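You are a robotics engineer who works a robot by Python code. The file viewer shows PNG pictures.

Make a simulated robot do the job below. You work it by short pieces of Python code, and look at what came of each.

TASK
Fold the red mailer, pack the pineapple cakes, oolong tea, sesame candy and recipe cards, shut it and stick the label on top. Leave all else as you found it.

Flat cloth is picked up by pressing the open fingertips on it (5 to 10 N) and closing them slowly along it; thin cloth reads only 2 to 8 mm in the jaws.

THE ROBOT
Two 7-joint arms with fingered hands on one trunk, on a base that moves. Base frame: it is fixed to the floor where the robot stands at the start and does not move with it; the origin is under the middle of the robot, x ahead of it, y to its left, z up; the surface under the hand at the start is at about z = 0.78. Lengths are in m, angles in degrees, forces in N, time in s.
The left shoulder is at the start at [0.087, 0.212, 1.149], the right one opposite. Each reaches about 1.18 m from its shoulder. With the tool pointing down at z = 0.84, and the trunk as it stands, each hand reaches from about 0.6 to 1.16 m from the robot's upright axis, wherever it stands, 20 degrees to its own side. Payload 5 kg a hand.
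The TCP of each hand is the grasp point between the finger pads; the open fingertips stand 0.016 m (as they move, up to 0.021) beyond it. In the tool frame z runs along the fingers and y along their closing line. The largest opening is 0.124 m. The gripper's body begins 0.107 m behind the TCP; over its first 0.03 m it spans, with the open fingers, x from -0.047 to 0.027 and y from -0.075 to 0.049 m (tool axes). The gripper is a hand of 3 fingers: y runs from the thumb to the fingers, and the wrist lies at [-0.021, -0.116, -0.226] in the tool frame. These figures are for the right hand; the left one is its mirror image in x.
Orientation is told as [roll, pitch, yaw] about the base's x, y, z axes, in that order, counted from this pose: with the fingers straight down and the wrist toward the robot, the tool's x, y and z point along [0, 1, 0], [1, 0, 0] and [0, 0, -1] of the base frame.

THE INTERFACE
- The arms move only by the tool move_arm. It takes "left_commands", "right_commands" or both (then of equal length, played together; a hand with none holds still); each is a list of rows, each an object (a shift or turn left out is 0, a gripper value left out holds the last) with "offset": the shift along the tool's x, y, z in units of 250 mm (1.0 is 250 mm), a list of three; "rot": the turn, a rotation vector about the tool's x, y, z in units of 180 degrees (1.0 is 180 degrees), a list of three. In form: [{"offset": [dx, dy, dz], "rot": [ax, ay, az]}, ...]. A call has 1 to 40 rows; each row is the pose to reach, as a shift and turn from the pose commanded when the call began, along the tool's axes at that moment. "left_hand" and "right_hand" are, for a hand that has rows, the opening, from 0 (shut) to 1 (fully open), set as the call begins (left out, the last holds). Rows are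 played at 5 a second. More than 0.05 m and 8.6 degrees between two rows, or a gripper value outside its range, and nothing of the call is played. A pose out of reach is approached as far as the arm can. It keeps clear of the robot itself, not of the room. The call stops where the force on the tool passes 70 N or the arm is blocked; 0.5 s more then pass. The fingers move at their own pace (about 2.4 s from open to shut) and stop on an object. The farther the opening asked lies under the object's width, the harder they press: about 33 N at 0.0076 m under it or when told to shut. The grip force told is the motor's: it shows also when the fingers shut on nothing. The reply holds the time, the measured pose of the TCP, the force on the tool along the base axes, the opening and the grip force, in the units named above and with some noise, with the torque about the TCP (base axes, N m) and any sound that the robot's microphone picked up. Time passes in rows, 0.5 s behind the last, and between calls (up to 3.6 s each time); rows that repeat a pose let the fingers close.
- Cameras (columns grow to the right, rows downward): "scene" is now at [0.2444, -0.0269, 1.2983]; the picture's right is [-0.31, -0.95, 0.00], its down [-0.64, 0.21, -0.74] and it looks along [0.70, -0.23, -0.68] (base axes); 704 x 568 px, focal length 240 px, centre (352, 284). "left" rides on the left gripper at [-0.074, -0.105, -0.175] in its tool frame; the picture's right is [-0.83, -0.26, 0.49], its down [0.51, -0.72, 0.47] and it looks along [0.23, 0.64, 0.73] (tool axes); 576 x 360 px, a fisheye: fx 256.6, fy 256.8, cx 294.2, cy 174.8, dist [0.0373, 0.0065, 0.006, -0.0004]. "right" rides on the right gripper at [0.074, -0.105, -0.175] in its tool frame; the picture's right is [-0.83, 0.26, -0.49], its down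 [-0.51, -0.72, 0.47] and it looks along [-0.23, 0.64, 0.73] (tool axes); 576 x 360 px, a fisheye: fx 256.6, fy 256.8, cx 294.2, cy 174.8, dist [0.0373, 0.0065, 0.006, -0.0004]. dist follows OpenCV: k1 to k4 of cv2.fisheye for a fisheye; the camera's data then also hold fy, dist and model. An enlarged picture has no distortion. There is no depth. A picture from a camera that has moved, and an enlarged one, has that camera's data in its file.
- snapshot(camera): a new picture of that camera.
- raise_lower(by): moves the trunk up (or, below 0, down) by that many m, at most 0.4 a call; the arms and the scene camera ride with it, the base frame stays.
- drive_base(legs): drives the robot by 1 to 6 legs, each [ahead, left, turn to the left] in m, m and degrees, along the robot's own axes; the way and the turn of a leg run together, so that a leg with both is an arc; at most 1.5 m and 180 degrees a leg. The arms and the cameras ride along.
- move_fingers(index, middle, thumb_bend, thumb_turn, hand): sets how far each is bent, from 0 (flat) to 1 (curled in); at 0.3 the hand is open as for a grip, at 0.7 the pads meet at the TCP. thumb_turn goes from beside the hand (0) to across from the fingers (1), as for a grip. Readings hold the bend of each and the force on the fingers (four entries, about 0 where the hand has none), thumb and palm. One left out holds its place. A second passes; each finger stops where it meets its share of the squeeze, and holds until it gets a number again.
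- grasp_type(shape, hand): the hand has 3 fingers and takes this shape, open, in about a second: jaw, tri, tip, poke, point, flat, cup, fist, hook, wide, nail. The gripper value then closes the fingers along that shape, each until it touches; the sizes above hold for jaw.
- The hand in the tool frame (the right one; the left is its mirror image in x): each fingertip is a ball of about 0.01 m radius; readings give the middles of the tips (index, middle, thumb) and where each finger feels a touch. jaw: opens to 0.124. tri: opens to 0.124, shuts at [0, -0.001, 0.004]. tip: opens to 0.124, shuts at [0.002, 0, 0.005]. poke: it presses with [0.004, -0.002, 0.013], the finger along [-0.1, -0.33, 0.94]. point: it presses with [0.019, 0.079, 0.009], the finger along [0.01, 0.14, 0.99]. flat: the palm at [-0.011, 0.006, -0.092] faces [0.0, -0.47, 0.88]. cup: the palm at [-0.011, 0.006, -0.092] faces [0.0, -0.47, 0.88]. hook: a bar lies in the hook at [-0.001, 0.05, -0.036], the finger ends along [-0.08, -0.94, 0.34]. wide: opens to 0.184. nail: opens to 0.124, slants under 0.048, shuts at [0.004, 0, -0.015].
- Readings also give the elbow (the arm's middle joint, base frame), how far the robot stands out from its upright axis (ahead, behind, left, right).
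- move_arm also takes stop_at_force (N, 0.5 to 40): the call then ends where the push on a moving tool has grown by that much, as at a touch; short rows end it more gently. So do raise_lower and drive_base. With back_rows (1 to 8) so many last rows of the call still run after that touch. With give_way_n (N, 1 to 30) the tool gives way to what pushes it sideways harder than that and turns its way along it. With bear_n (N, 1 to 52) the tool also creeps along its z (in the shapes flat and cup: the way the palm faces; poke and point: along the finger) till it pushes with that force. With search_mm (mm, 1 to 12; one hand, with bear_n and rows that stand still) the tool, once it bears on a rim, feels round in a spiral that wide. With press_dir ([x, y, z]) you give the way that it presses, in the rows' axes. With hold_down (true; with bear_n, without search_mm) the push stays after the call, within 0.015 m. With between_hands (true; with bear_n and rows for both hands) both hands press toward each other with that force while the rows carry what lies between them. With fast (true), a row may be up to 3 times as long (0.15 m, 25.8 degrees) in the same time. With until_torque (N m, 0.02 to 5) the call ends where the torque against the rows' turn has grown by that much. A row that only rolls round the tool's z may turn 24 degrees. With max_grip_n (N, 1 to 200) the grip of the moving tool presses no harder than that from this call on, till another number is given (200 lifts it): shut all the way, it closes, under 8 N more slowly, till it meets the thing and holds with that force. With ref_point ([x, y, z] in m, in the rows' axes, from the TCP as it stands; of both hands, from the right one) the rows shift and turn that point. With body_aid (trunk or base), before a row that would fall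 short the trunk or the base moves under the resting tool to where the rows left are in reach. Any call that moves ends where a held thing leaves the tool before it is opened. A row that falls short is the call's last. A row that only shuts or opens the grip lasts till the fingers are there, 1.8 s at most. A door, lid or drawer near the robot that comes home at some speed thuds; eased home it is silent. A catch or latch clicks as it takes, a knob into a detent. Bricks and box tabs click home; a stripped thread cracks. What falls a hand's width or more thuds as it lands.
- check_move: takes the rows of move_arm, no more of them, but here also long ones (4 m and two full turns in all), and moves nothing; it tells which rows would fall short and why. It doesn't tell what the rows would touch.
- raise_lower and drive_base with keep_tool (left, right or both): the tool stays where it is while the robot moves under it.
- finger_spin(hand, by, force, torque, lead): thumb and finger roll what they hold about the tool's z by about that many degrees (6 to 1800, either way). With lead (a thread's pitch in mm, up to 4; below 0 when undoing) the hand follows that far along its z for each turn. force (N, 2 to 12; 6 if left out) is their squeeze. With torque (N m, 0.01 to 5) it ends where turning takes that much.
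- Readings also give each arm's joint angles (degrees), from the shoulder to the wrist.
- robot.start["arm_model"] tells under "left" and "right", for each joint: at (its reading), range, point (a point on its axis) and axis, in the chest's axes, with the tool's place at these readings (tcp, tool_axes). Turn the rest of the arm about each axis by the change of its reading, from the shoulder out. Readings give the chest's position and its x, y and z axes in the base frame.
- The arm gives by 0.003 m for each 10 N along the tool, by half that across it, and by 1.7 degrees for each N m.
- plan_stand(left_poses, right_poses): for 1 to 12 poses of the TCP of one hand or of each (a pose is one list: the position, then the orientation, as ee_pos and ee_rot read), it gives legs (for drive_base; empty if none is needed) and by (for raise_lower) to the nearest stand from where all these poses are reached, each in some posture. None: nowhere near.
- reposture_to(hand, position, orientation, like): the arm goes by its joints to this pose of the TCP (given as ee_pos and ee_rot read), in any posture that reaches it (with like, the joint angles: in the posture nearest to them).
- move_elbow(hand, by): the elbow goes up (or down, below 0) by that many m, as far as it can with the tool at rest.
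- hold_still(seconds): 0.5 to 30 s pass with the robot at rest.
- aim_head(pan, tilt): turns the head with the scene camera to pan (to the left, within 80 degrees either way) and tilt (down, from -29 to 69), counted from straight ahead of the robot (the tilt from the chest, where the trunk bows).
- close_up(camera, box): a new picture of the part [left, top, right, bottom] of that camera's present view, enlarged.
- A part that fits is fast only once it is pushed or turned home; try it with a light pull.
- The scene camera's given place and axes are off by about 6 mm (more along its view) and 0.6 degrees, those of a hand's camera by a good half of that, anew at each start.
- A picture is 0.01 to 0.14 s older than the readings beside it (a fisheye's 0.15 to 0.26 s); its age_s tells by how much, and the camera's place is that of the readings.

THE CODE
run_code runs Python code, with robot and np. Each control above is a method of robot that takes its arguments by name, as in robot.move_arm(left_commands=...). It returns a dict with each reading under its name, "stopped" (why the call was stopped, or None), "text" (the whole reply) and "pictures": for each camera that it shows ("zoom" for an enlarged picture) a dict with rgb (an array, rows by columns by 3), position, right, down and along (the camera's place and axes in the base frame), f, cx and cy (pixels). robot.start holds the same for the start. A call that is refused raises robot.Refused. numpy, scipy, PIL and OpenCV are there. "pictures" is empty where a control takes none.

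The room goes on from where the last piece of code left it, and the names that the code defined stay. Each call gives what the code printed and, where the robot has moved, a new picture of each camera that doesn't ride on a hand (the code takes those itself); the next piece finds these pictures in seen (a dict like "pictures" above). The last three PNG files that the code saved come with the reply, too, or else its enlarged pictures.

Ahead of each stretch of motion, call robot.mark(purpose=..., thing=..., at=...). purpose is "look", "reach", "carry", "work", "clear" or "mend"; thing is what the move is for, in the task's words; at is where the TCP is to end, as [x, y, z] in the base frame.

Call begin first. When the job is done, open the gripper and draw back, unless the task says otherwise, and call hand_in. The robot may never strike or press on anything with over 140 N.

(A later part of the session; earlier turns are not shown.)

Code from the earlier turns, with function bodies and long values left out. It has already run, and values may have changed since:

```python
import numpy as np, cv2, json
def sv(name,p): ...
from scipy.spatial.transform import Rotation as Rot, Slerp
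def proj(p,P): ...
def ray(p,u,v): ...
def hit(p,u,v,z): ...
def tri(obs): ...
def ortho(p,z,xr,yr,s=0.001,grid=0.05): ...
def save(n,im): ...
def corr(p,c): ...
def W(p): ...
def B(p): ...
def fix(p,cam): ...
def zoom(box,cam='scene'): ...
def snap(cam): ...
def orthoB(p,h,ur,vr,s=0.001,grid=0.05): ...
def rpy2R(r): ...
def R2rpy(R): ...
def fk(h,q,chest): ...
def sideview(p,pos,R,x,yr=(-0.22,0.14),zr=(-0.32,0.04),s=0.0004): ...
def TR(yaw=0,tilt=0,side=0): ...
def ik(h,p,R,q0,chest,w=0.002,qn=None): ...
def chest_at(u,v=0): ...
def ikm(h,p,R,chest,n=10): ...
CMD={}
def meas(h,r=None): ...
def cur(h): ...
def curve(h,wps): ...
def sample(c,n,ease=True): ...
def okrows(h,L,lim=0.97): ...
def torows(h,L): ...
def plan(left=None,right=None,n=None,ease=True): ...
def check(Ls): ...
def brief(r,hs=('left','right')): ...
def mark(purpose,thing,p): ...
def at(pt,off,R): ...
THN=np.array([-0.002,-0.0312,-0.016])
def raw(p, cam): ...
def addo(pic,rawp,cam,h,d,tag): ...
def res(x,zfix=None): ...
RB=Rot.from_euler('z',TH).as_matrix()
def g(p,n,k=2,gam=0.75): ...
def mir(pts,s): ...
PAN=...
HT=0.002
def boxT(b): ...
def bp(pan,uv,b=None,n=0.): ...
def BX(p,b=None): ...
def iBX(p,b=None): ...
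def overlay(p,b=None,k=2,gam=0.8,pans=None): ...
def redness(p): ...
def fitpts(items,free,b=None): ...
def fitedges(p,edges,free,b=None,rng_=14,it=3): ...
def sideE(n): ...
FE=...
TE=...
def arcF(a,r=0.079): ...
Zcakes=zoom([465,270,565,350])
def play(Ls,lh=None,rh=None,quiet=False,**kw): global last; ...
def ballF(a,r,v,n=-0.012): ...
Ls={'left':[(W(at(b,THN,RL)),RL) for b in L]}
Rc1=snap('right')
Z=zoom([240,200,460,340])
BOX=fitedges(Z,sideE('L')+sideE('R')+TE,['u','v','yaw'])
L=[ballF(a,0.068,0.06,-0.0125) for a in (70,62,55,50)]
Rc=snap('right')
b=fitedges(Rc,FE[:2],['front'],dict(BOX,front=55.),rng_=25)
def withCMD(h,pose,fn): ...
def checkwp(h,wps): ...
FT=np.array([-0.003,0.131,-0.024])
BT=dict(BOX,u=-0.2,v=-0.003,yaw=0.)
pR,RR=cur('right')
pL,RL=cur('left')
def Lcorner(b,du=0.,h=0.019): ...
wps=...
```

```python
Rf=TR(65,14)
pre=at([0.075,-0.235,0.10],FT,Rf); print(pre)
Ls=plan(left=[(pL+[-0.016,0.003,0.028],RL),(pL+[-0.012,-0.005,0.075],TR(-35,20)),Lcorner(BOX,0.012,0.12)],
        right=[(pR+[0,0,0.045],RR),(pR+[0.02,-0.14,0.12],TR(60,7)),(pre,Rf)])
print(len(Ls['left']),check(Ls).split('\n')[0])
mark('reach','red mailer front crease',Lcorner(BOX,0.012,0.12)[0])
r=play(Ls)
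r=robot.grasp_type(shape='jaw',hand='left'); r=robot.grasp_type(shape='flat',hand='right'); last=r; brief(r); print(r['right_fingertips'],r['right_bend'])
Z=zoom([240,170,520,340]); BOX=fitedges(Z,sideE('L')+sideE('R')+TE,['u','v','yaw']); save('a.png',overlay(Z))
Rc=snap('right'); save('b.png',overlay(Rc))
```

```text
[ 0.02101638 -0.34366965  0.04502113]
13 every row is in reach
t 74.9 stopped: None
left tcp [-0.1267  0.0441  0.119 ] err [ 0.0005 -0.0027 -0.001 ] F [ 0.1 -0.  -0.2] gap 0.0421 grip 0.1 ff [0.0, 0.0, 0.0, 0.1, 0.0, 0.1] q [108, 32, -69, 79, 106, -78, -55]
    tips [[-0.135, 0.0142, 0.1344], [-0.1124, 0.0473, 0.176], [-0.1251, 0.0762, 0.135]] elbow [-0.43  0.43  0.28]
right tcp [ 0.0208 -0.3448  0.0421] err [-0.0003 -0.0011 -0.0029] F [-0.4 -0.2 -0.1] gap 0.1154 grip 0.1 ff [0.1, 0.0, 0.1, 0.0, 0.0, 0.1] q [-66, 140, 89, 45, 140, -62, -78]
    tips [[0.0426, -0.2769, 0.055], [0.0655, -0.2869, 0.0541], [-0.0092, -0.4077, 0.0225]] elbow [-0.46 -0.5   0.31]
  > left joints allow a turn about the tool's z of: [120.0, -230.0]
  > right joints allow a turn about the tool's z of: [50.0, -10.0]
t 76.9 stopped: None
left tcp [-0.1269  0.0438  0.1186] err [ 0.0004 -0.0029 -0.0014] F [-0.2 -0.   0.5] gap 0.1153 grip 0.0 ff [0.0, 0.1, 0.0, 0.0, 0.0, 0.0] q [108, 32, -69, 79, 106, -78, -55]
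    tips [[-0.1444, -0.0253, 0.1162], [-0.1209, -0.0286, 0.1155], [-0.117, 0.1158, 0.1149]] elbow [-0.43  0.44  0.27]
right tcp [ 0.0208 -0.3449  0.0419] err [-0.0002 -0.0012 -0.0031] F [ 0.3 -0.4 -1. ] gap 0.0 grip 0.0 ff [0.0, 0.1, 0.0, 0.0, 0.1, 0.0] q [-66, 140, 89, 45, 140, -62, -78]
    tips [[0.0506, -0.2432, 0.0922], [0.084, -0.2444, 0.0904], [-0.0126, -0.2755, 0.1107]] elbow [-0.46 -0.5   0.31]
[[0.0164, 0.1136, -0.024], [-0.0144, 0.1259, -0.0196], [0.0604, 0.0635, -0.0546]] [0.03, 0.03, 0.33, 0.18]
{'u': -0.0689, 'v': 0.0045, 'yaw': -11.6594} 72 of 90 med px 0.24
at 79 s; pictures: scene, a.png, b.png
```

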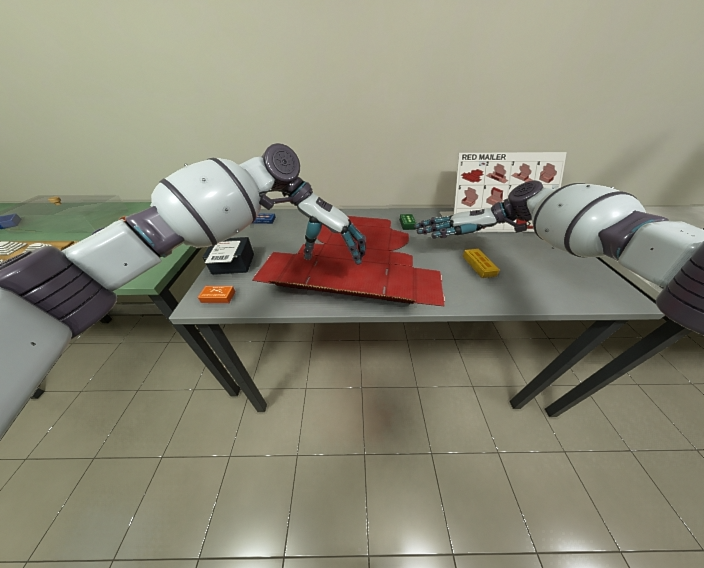

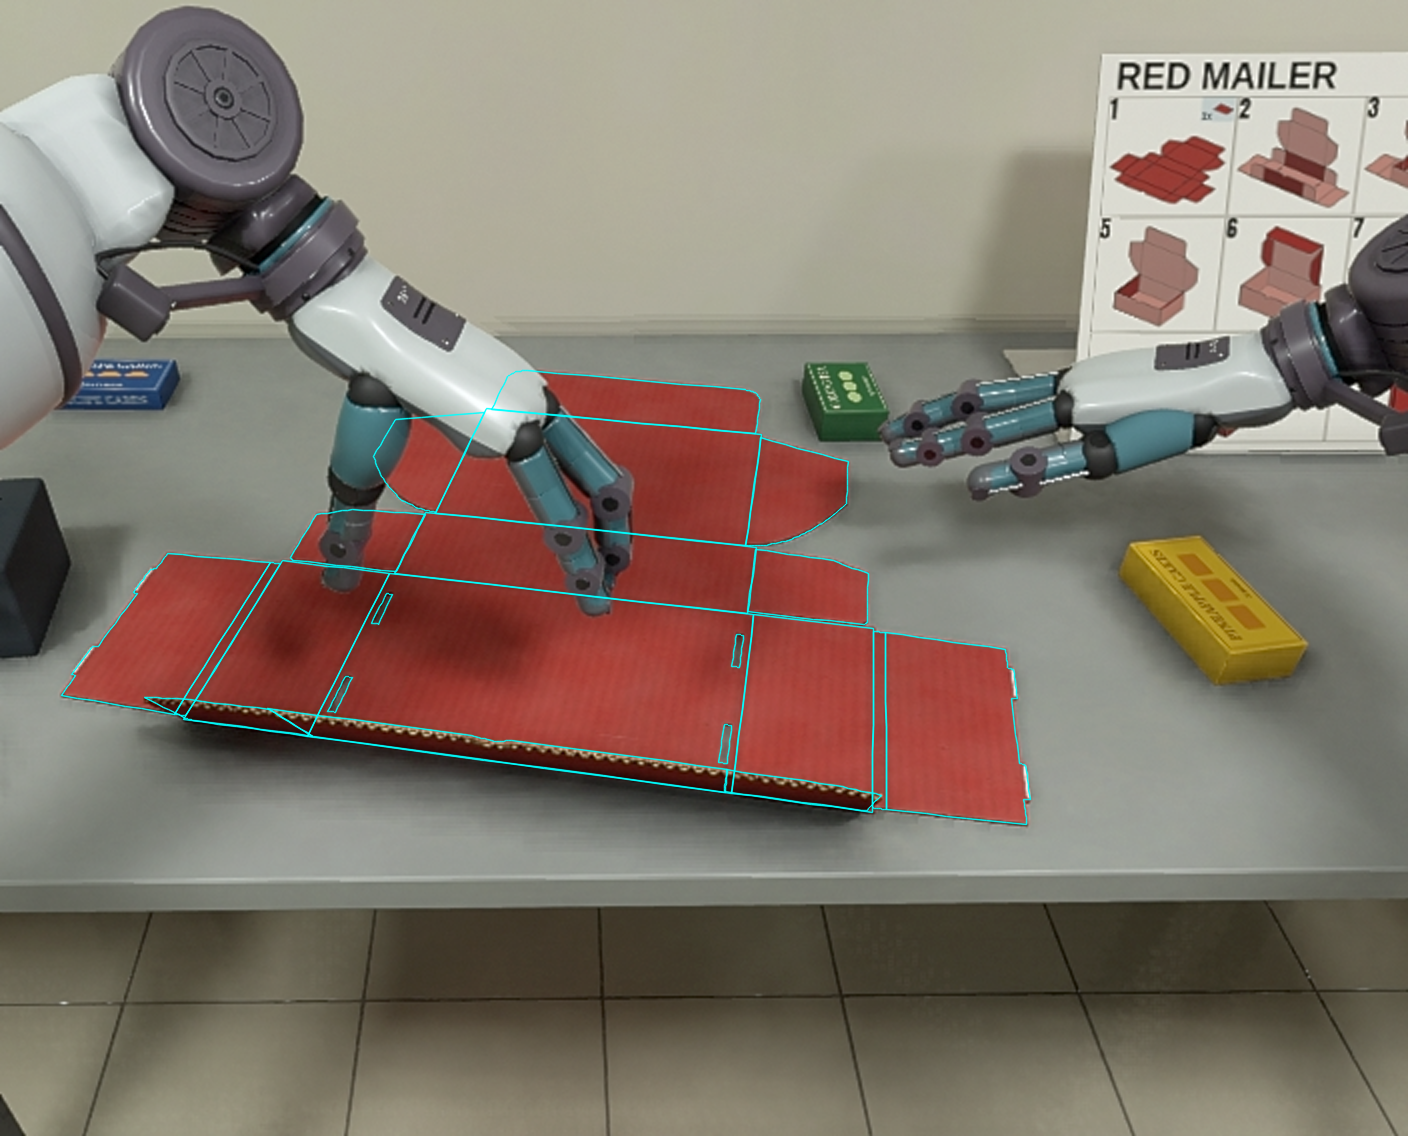

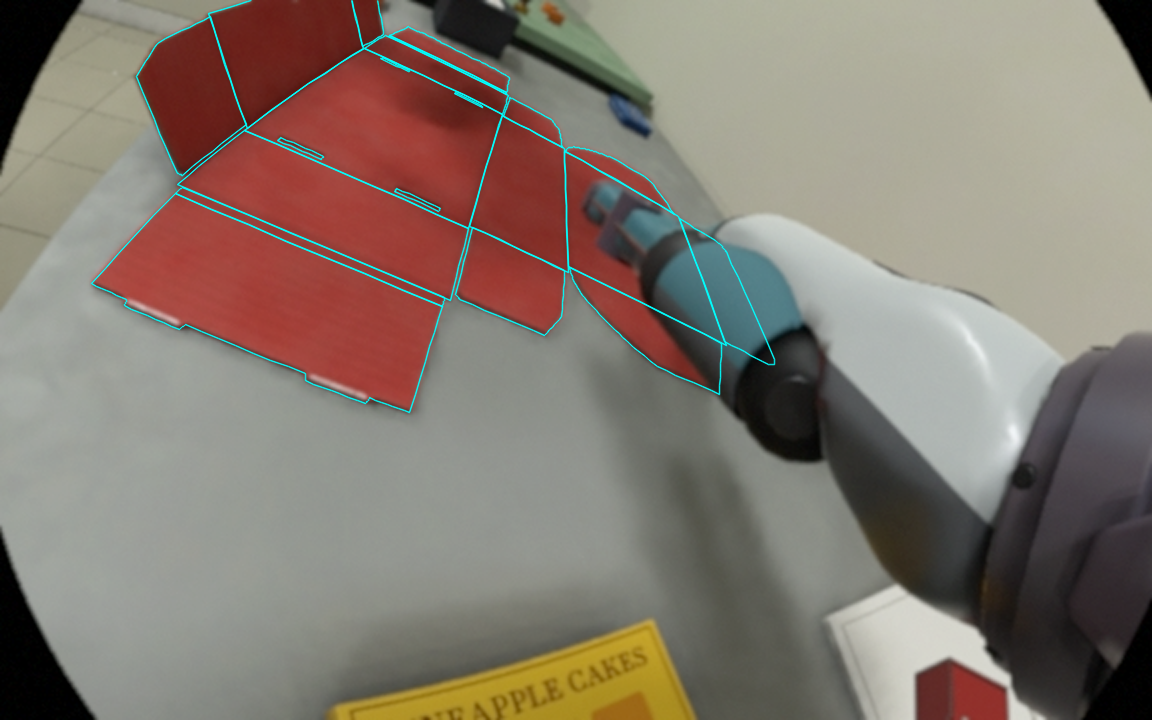

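```python
Zc2=zoom([440,225,530,295])
a=orthoB(Zcakes,0.03,(-0.13,0.09),(-0.55,-0.35),0.0004,0.05); b=orthoB(Zc2,0.03,(-0.13,0.09),(-0.55,-0.35),0.0004,0.05); save('a.png',np.hstack([a,b]))
```

```text
at 81 s; pictures: a.png
```

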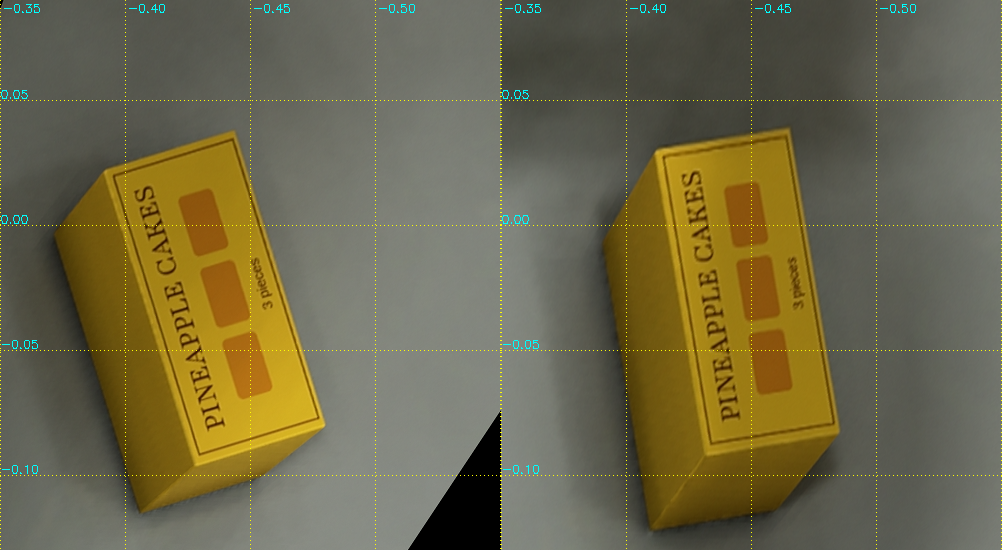

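```python
def lerpB(a,b,t): return {k:a[k]+(b[k]-a[k])*t for k in a}
BT=dict(BOX,u=-0.2,v=-0.003,yaw=0.)
mark('work','red mailer (draw it to the table edge)',Lcorner(BT,0,0.021)[0])
L1=sample(curve('left',[Lcorner(BOX,0.012,0.04),Lcorner(BOX,0.008,0.0215)]),5)
ts=[0.02,0.08,0.18,0.3,0.44,0.58,0.72,0.84,0.93,0.98,1.0]
L2=[(W(p),R) for p,R in [Lcorner(lerpB(BOX,BT,t),0,0.021) for t in ts]]
Ls={'left':L1+L2}; print(okrows('left',Ls['left']),check(Ls).split('\n')[0])
r=play(Ls)
Z=zoom([240,190,480,360]); BOX=fitedges(Z,sideE('L')+sideE('R')+TE,['u','v','yaw'],BT,rng_=25,it=4); save('a.png',overlay(Z))
```

```text
True every row is in reach
t 85.2 stopped: None
left tcp [-0.2773  0.0257  0.0228] err [ 0.0002 -0.0013  0.0018] F [-0.  -0.1  0.2] gap 0.1168 grip 0.1 ff [0.1, 0.0, 0.1, 0.0, 0.0, 0.0] q [98, 44, -74, 109, 90, -60, -29]
    tips [[-0.2806, -0.0455, 0.0201], [-0.2569, -0.044, 0.0194], [-0.282, 0.0982, 0.0194]] elbow [-0.5   0.52  0.23]
  > left joints allow a turn about the tool's z of: [160.0, -170.0]
{'u': -0.1924, 'v': 0.0016, 'yaw': 2.4213} 76 of 90 med px 0.25
at 85 s; pictures: scene, a.png
```

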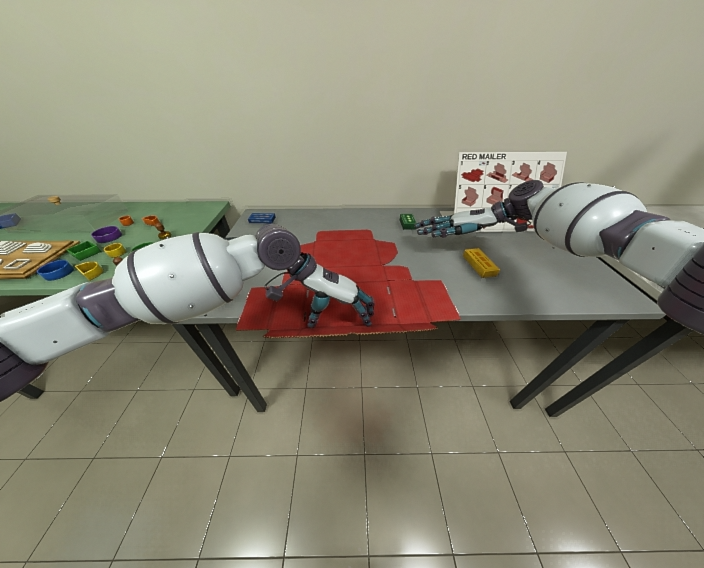

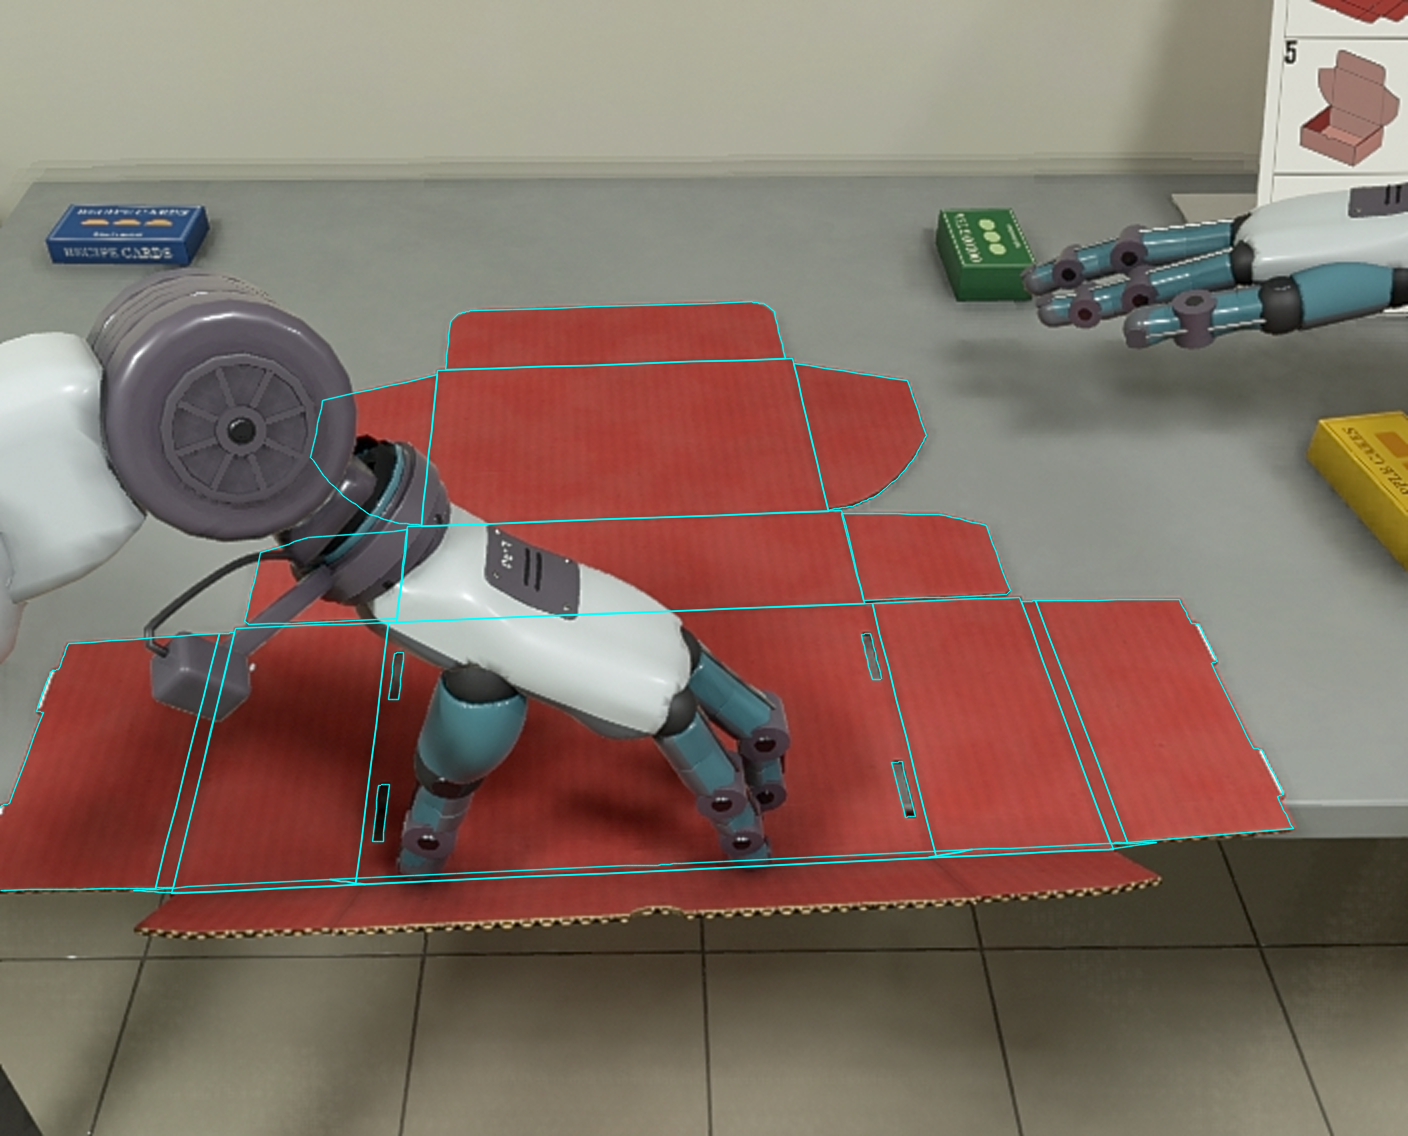

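```python
Z=zoom([220,190,480,360]); BOX=fitedges(Z,sideE('L')+sideE('R')+TE,['u','v','yaw'])
b=fitedges(Z,FE[:2],['front'],dict(BOX,front=38.),rng_=20); Rc=snap('right'); fitedges(Rc,FE,['front'],b); Lc=snap('left'); fitedges(Lc,FE,['front'],b)
save('a.png',overlay(Lc,b)); save('b.png',overlay(Rc,b))
print([np.round(bp('base',(-.0875,v)),4).tolist() for v in (.3,.13,0,-.13,-.3)])
```

```text
{'u': -0.1924, 'v': 0.0016, 'yaw': 2.4362} 78 of 90 med px 0.27
{'front': 41.3845} 18 of 18 med px 0.03
{'front': 49.5326} 4 of 36 med px 0.77
{'front': 40.1827} 27 of 36 med px 0.22
[[-0.2926, 0.2976, 0.002], [-0.2854, 0.1278, 0.002], [-0.2799, -0.0021, 0.002], [-0.2743, -0.132, 0.002], [-0.2671, -0.3018, 0.002]]
at 88 s; pictures: a.png, b.png
```

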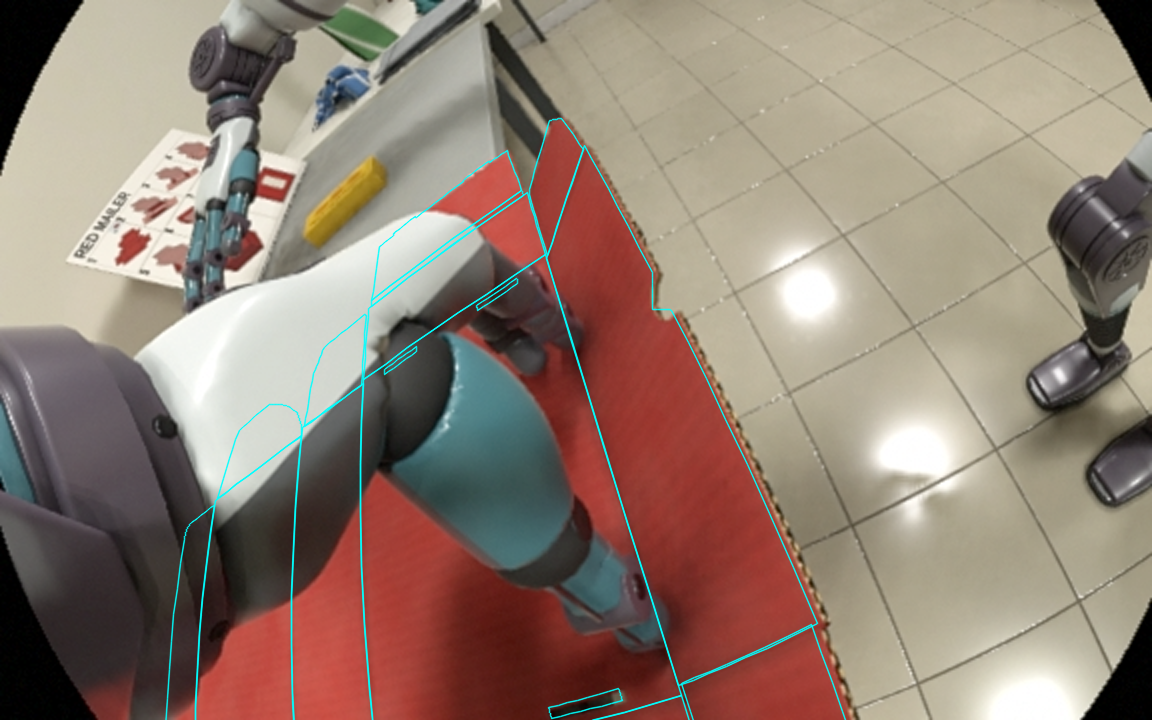

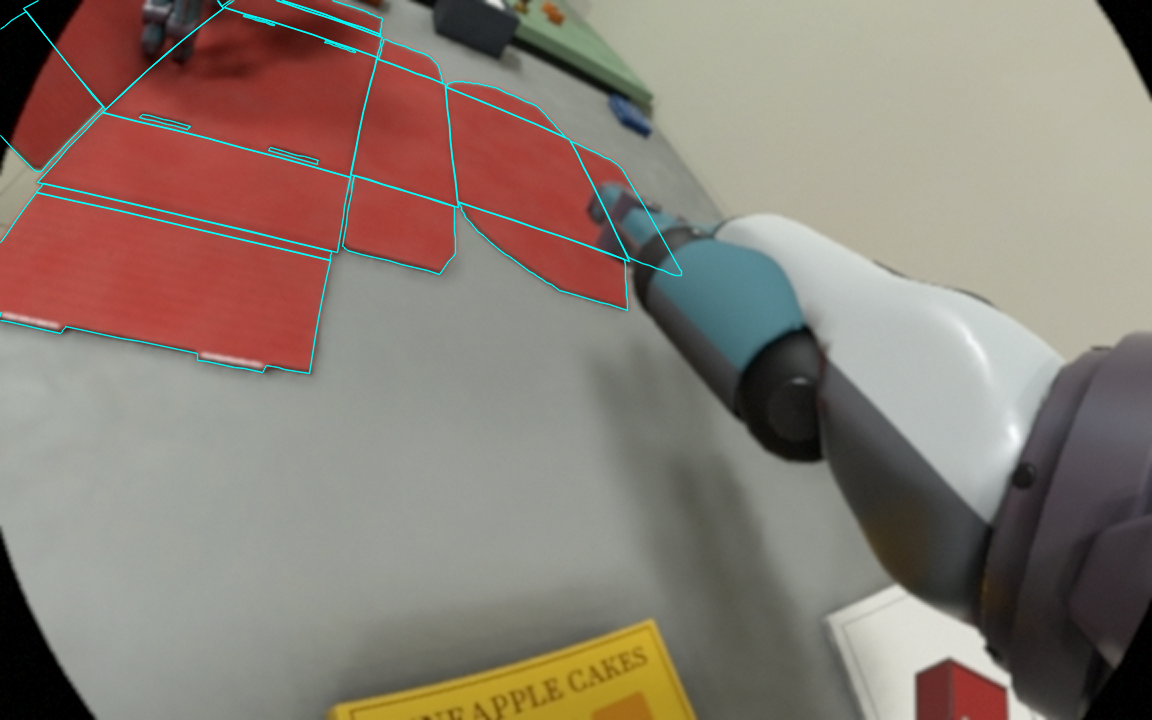

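```python
BOX['front']=41.
FI=np.array([0.0164,0.1136,-0.024]); Rf=TR(62,14)
mark('reach','red mailer lid and back wall',at(BX([0.255,-0.135,0.0155]),FI,Rf))
r=robot.move_fingers(hand='right',thumb_bend=0.95); last=r; print(r['right_fingertips'],r['right_bend'])
EDGE=np.array([-0.2435,0,0.0])
def seesaw(p,R,a,extra=0):
    Ry=Rot.from_euler('y',-a,degrees=True).as_matrix(); Rx=Rot.from_euler('y',-a-extra,degrees=True).as_matrix()
    return EDGE+Ry@(p-EDGE),RB@Rx@RB.T@R
pS=BX([-0.0735,0.027,0.0168]); RS=TR(BOX['yaw']-87,1.3)
Ls=plan(left=[(pS+[0,0,0.004],RS),seesaw(pS,RS,4,3),seesaw(pS,RS,12,3)],right=[(at(BX([0.245,-0.225,0.03]),FI,Rf),Rf)],n=8)
print(check(Ls).split('\n')[0]); print(checkwp('right',[(at(BX([0.245,-0.225,0.03]),FI,Rf),Rf),(at(BX([0.255,-0.135,0.0155]),FI,Rf),Rf)]))
```

```text
[[0.0156, 0.1141, -0.0247], [-0.0154, 0.1313, -0.0243], [0.0644, 0.0512, -0.0648]] [0.02, 0.0, 0.99, 0.14]
every row is in reach
every row is in reach
at 90 s; pictures: scene
```

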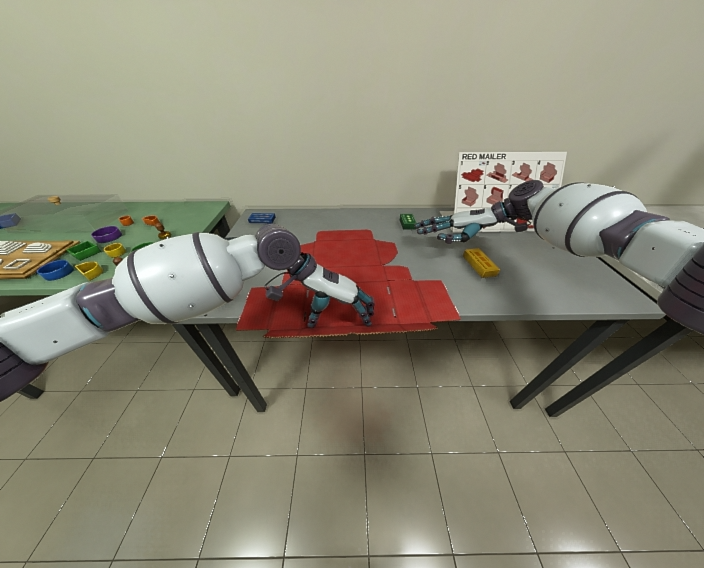

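```python
FI=np.array([0.0156,0.1141,-0.0247]); Rf=TR(60,14)
e0=at(BX([0.262,-0.228,0.022]),FI,Rf); e1=at(BX([0.272,-0.148,0.0155]),FI,Rf)
print(checkwp('right',[(e0,Rf),(e1,Rf)]))
Ls=plan(left=[(pS+[0,0,0.004],RS),seesaw(pS,RS,4,3),seesaw(pS,RS,12,3)],right=[(e0,Rf)],n=9)
c=check(Ls).split('\n')[0]; print(c)
if c.startswith('every'):
    mark('work','red mailer (tip it to lift the lid)',seesaw(pS,RS,12,3)[0])
    r=play(Ls)
    Z=zoom([220,170,500,360]); save('a.png',overlay(Z)); Rc=snap('right'); save('b.png',overlay(Rc))
```

```text
every row is in reach
every row is in reach
t 94.8 stopped: None
left tcp [-0.269   0.024   0.0143] err [ 0.001  -0.0015  0.0028] F [-1.3 -0.8  4.6] gap 0.1145 grip 0.1 ff [0.0, 0.0, 0.0, 0.1, 4.5, 0.1] q [96, 47, -75, 117, 72, -52, -23]
    tips [[-0.269, -0.0473, 0.0114], [-0.246, -0.045, 0.0168], [-0.2753, 0.0969, 0.0109]] elbow [-0.52  0.54  0.21]
right tcp [ 0.039  -0.3168 -0.0352] err [-0.0012 -0.0032 -0.0056] F [0.1 1.2 1.1] gap 0.0747 grip 0.1 ff [0.0, 0.0, 0.0, 0.0, 0.0, 0.0] q [-67, 144, 77, 41, 153, -53, -83]
    tips [[0.0779, -0.218, 0.0158], [0.1132, -0.2187, 0.0191], [0.0017, -0.2569, 0.0416]] elbow [-0.44 -0.47  0.29]
  > left_touch: [-, -, [-0.0033, -0.079, 0.0092]]
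  > left joints allow a turn about the tool's z of: [180.0, -170.0]
  > right joints allow a turn about the tool's z of: [50.0, 0.0]
at 95 s; pictures: scene, a.png, b.png
```

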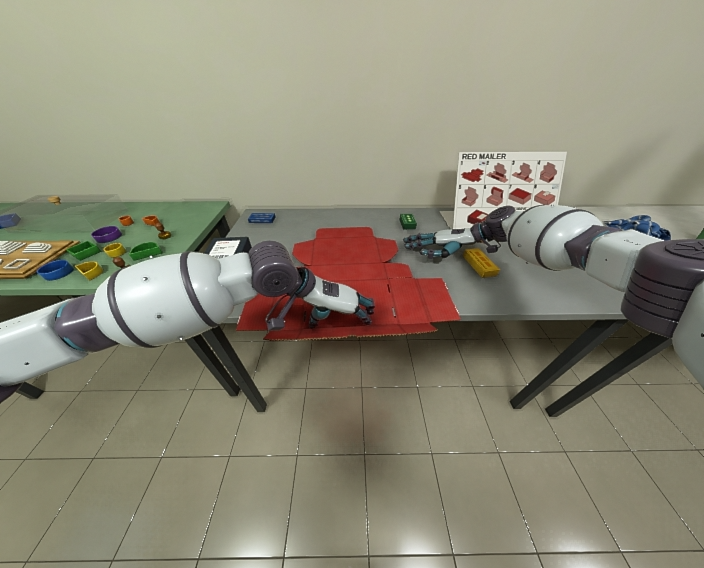

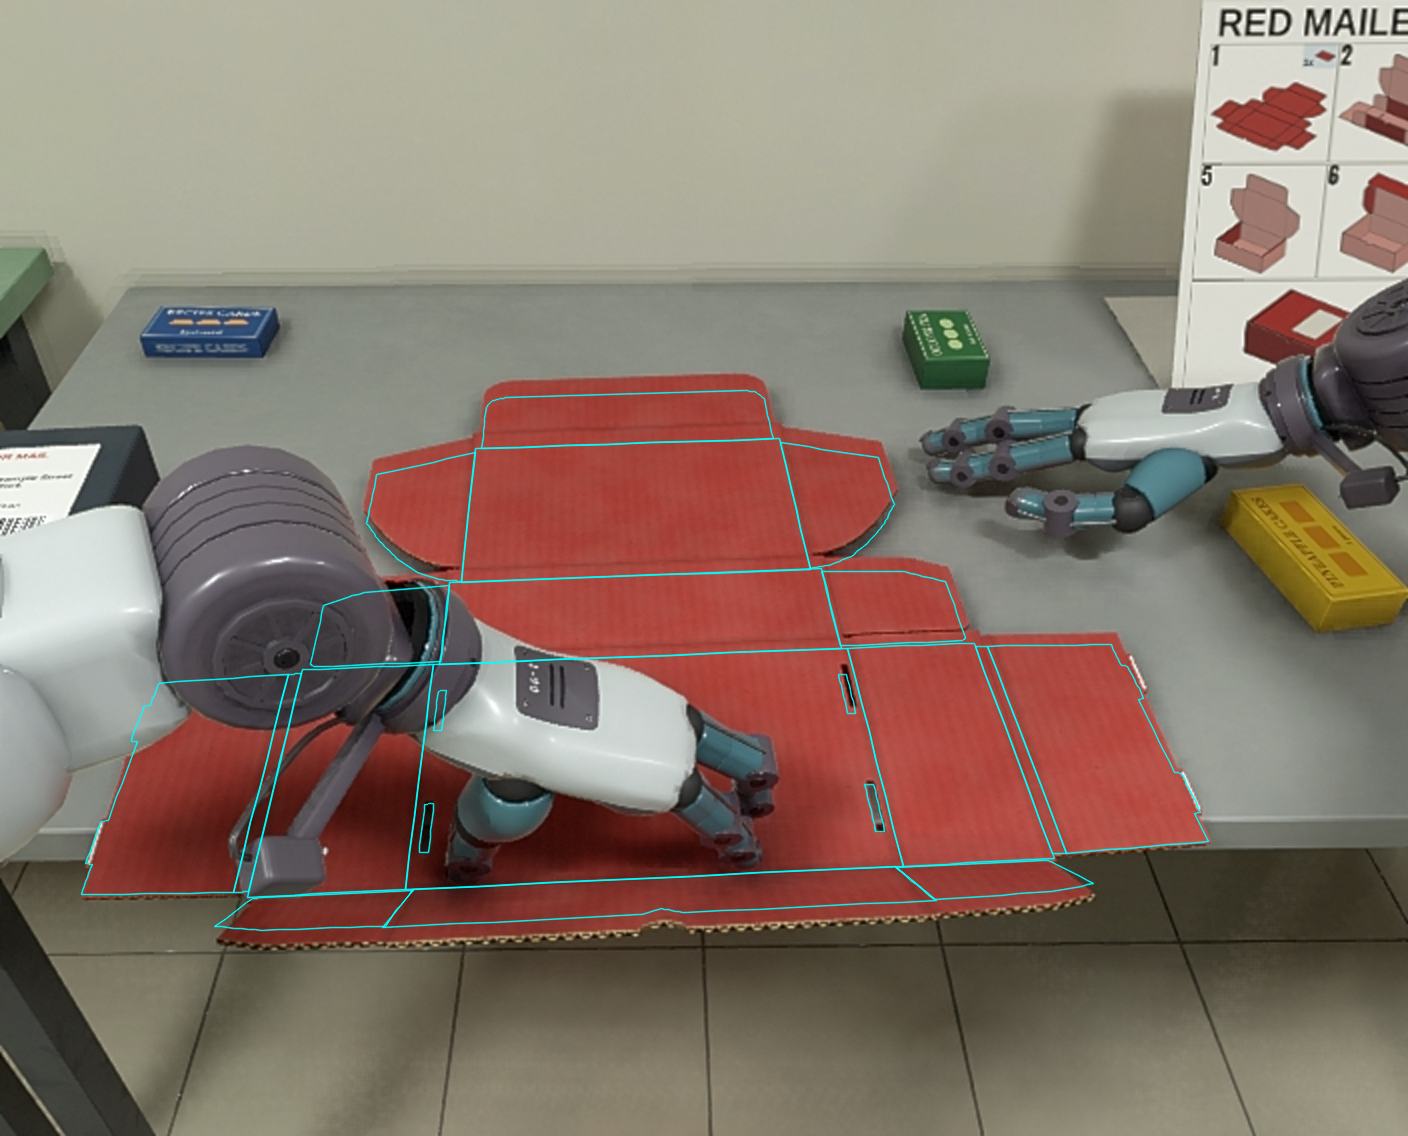

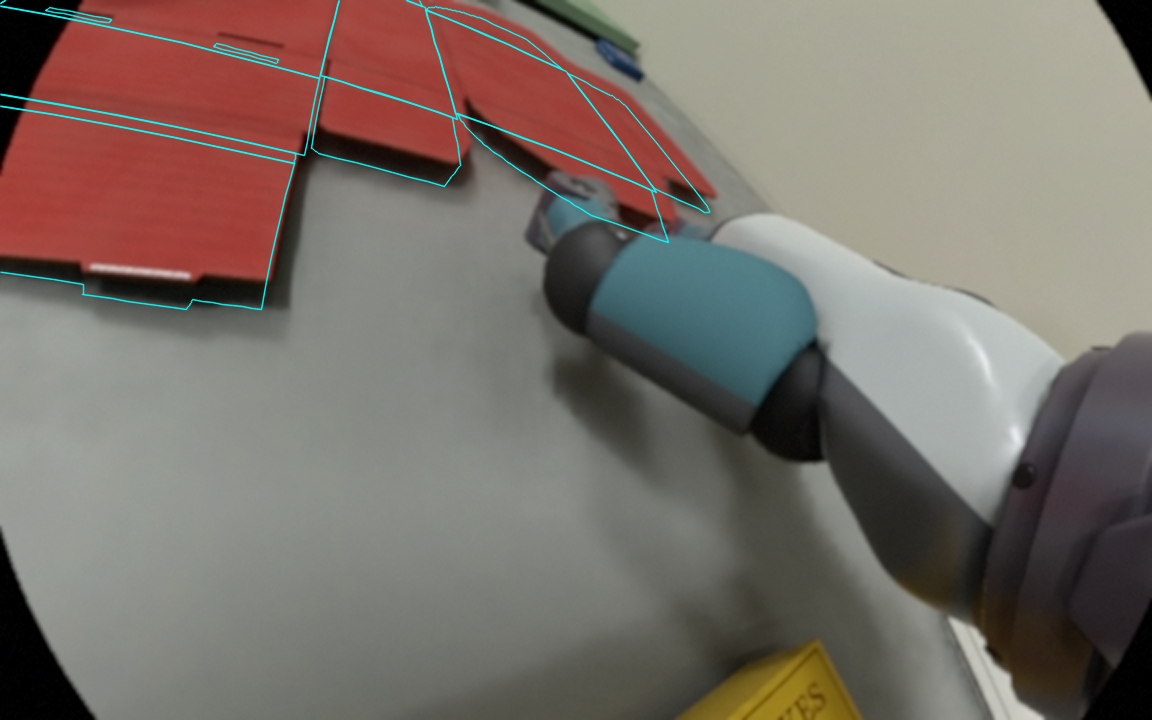

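```python
def boxT(b):
    Rb=Rot.from_euler('z',b['yaw'],degrees=True).as_matrix(); t=np.array([b['u'],b['v'],HT])
    Ry=Rot.from_euler('y',-b.get('pitch',0.),degrees=True).as_matrix(); T={'base':(Ry@Rb,EDGE+Ry@(t-EDGE))}
    for k,(par,pt,ax,poly) in PAN.items():
        if par is None: continue
        Rp,tp=T[par]; Ri=Rot.from_rotvec(np.r_[ax,0]*np.radians(b[k])).as_matrix(); p=np.r_[pt,0]
        T[k]=(Rp@Ri,Rp@(p-Ri@p)+tp)
    return T
BOX['pitch']=0.
b=fitedges(Z,sideE('L')+sideE('R')+TE+[('tuck',(.415,.1),(.415,-.1))],['u','v','yaw','pitch','back'],dict(BOX,pitch=4.)); print(bp('wR',(.27,-.193),b))
pL,RL=cur('left')
r=play(plan(left=[(pL+[0,0,-0.005],RL)],n=3,ease=False))
Z=zoom([220,170,500,360]); b=fitedges(Z,sideE('L')+sideE('R')+TE+[('tuck',(.415,.1),(.415,-.1))],['u','v','yaw','pitch','back'],dict(b,pitch=b['pitch']+8),rng_=25,it=4); print(bp('wR',(.27,-.193),b))
save('a.png',overlay(Z,b)); Rc=snap('right'); save('b.png',overlay(Rc,b))
```

```text
{'u': -0.1926, 'v': 0.0015, 'yaw': 2.419, 'pitch': 4.1557, 'back': -3.2347} 89 of 99 med px 0.26
[ 0.08477816 -0.17999412  0.01553242]
t 96.0 stopped: None
left tcp [-0.2711  0.0251  0.0105] err [-0.0011 -0.0003  0.004 ] F [-0.   1.6  5.5] gap 0.1108 grip 0.0 ff [0.1, 1.9, 0.0, 0.1, 3.4, 0.1] q [96, 48, -75, 117, 71, -51, -23]
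    tips [[-0.271, -0.0461, 0.0078], [-0.248, -0.0448, 0.013], [-0.2784, 0.0947, 0.0051]] elbow [-0.53  0.54  0.22]
  > left_touch: [-, [0.01, 0.0747, 0.0146], [-0.0055, -0.0779, 0.0108]]
  > left joints allow a turn about the tool's z of: [180.0, -170.0]
{'u': -0.1929, 'v': 0.0013, 'yaw': 2.4455, 'pitch': 11.9351, 'back': -3.6301} 87 of 99 med px 0.25
[ 0.07956777 -0.18004923  0.05852156]
at 98 s; pictures: scene, a.png, b.png
```

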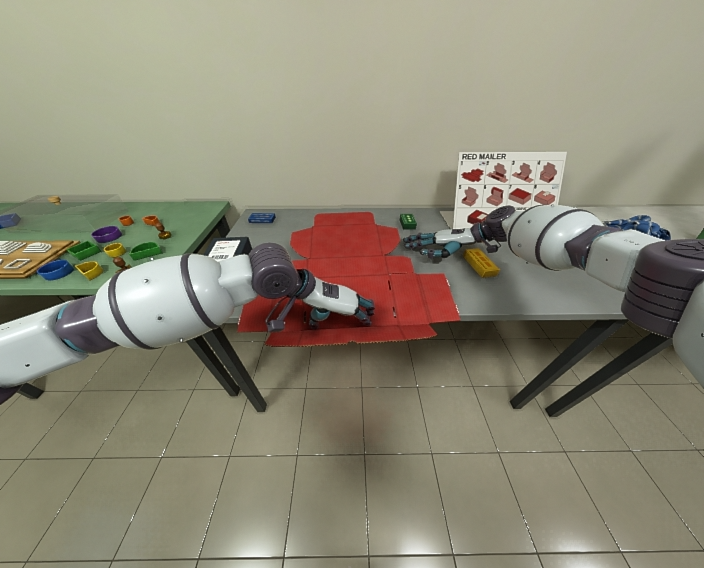

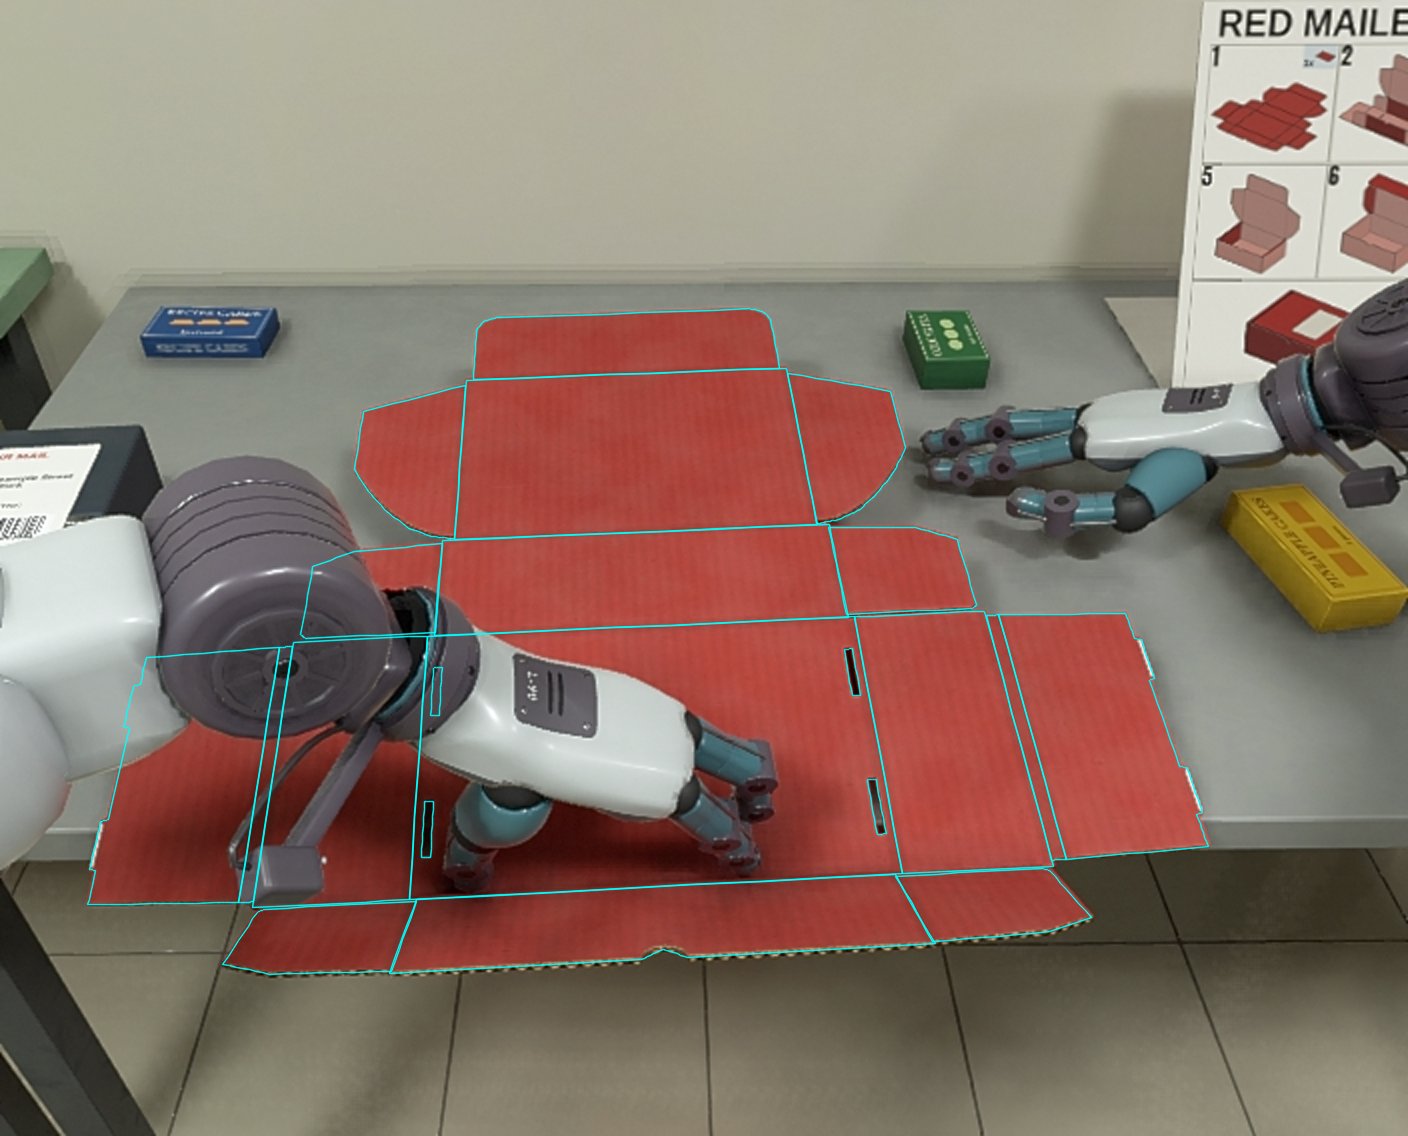

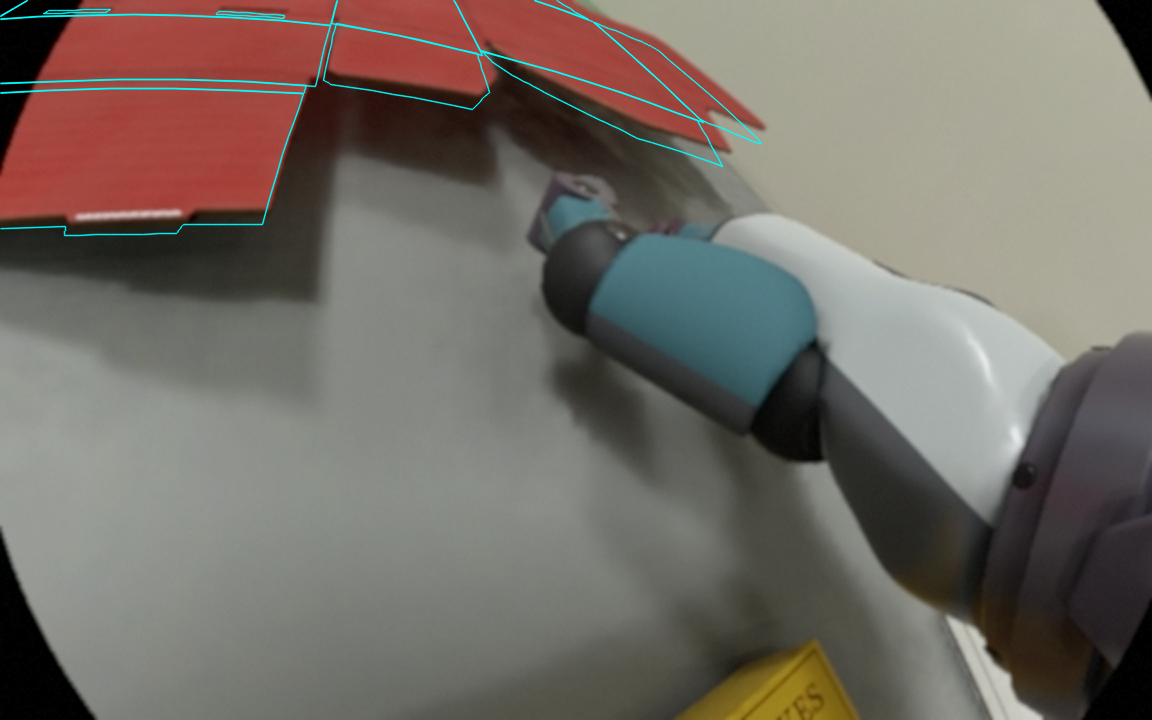

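```python
BOX.update(u=-0.1928,v=0.0014,yaw=2.44)
e1=at(BX([0.272,-0.143,0.021]),FI,Rf)
mark('reach','red mailer lid and back wall',e1)
r=play(plan(right=[(e1,Rf)],n=5))
pL,RL=cur('left'); RH=TR(-63,1); pH=BX([-0.003,0.03,0.0185])
mark('work','red mailer floor (hold it down)',pH)
Ls=plan(left=[(pL+[0,0,0.014],RL),(pL+[0.02,0,0.038],TR(-80,1,-8)),(pH+[-0.005,0,0.022],RH),(pH,RH)],n=9); print(check(Ls).split('\n')[0])
r=play(Ls)
r=play({'left':[CMD['left']]*3},bear_n=28,hold_down=True); brief(r,['right'])
Z=zoom([220,170,500,360]); b=fitedges(Z,sideE('L')+sideE('R'),['u','v','yaw']); b=fitedges(Z,TE+[('tuck',(.415,.1),(.415,-.1))],['back'],dict(b,back=12.),rng_=25); BOX=b
save('a.png',overlay(Z,b)); Rc=snap('right'); save('b.png',overlay(Rc,b))
```

```text
t 99.9 stopped: None
right tcp [ 0.0467 -0.2283 -0.0303] err [0.0006 0.0001 0.0003] F [ 0.2 -0.9 -1. ] gap 0.0748 grip 0.9 ff [0.1, 0.0, 0.0, 0.0, 0.0, 0.1] q [-65, 147, 74, 48, 152, -44, -77]
    tips [[0.0859, -0.1297, 0.0209], [0.1212, -0.1308, 0.0246], [0.009, -0.1677, 0.0458]] elbow [-0.44 -0.45  0.3 ]
  > left_touch: [-, [0.0098, 0.0751, 0.0158], [-0.0042, -0.0748, 0.0117]]
  > right joints allow a turn about the tool's z of: [30.0, 0.0]
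every row is in reach
t 102.4 stopped: None
left tcp [-0.1959  0.0295  0.02  ] err [ 0.0012 -0.0018  0.0015] F [ 0.5 -0.4 -0.1] gap 0.1167 grip 0.1 ff [0.1, 0.0, 0.1, 0.1, 0.0, 0.0] q [100, 42, -75, 103, 77, -55, -6]
    tips [[-0.171, -0.0373, 0.0171], [-0.1497, -0.0268, 0.0155], [-0.2284, 0.094, 0.0165]] elbow [-0.49  0.51  0.23]
  > left joints allow a turn about the tool's z of: [170.0, -160.0]
t 103.6 stopped: None
left tcp [-0.1944  0.0279  0.0145] err [ 0.0027 -0.0034 -0.004 ] F [-0.8  0.7 20.8] gap 0.115 grip 0.0 ff [0.1, 12.7, 0.1, 0.0, 7.7, 0.0] q [99, 42, -75, 103, 76, -54, -6]
    tips [[-0.1693, -0.0389, 0.013], [-0.1493, -0.0292, 0.013], [-0.2267, 0.0934, 0.0102]] elbow [-0.49  0.51  0.23]
  > left_mean force: [-1.33, 0.66, 12.83]
  > left_still pressing with: 28
  > left_touch: [-, [0.0098, 0.0737, 0.0152], [0.0, -0.0735, 0.0099]]
  > right_mean force: [0.18, 0.15, -0.06]
  > left joints allow a turn about the tool's z of: [170.0, -160.0]
t 103.6 stopped: None
right tcp [ 0.0456 -0.2274 -0.0293] err [-0.0006  0.001   0.0013] F [-0.5  0.3 -1. ] gap 0.0749 grip 0.0 ff [0.0, 0.0, 0.1, 0.0, 0.1, 0.0] q [-65, 147, 74, 48, 152, -44, -77]
    tips [[0.0852, -0.1286, 0.0233], [0.12, -0.1299, 0.0259], [0.0076, -0.1678, 0.0455]] elbow [-0.43 -0.45  0.3 ]
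  > left_mean force: [-1.33, 0.66, 12.83]
  > left_still pressing with: 28
  > left_touch: [-, [0.0098, 0.0737, 0.0152], [0.0, -0.0735, 0.0099]]
  > right_mean force: [0.18, 0.15, -0.06]
  > left joints allow a turn about the tool's z of: [170.0, -160.0]
{'u': -0.1769, 'v': 0.0178, 'yaw': -0.7582} 11 of 54 med px 0.9
{'back': -1.108} 5 of 45 med px 0.95
at 105 s; pictures: scene, a.png, b.png
```

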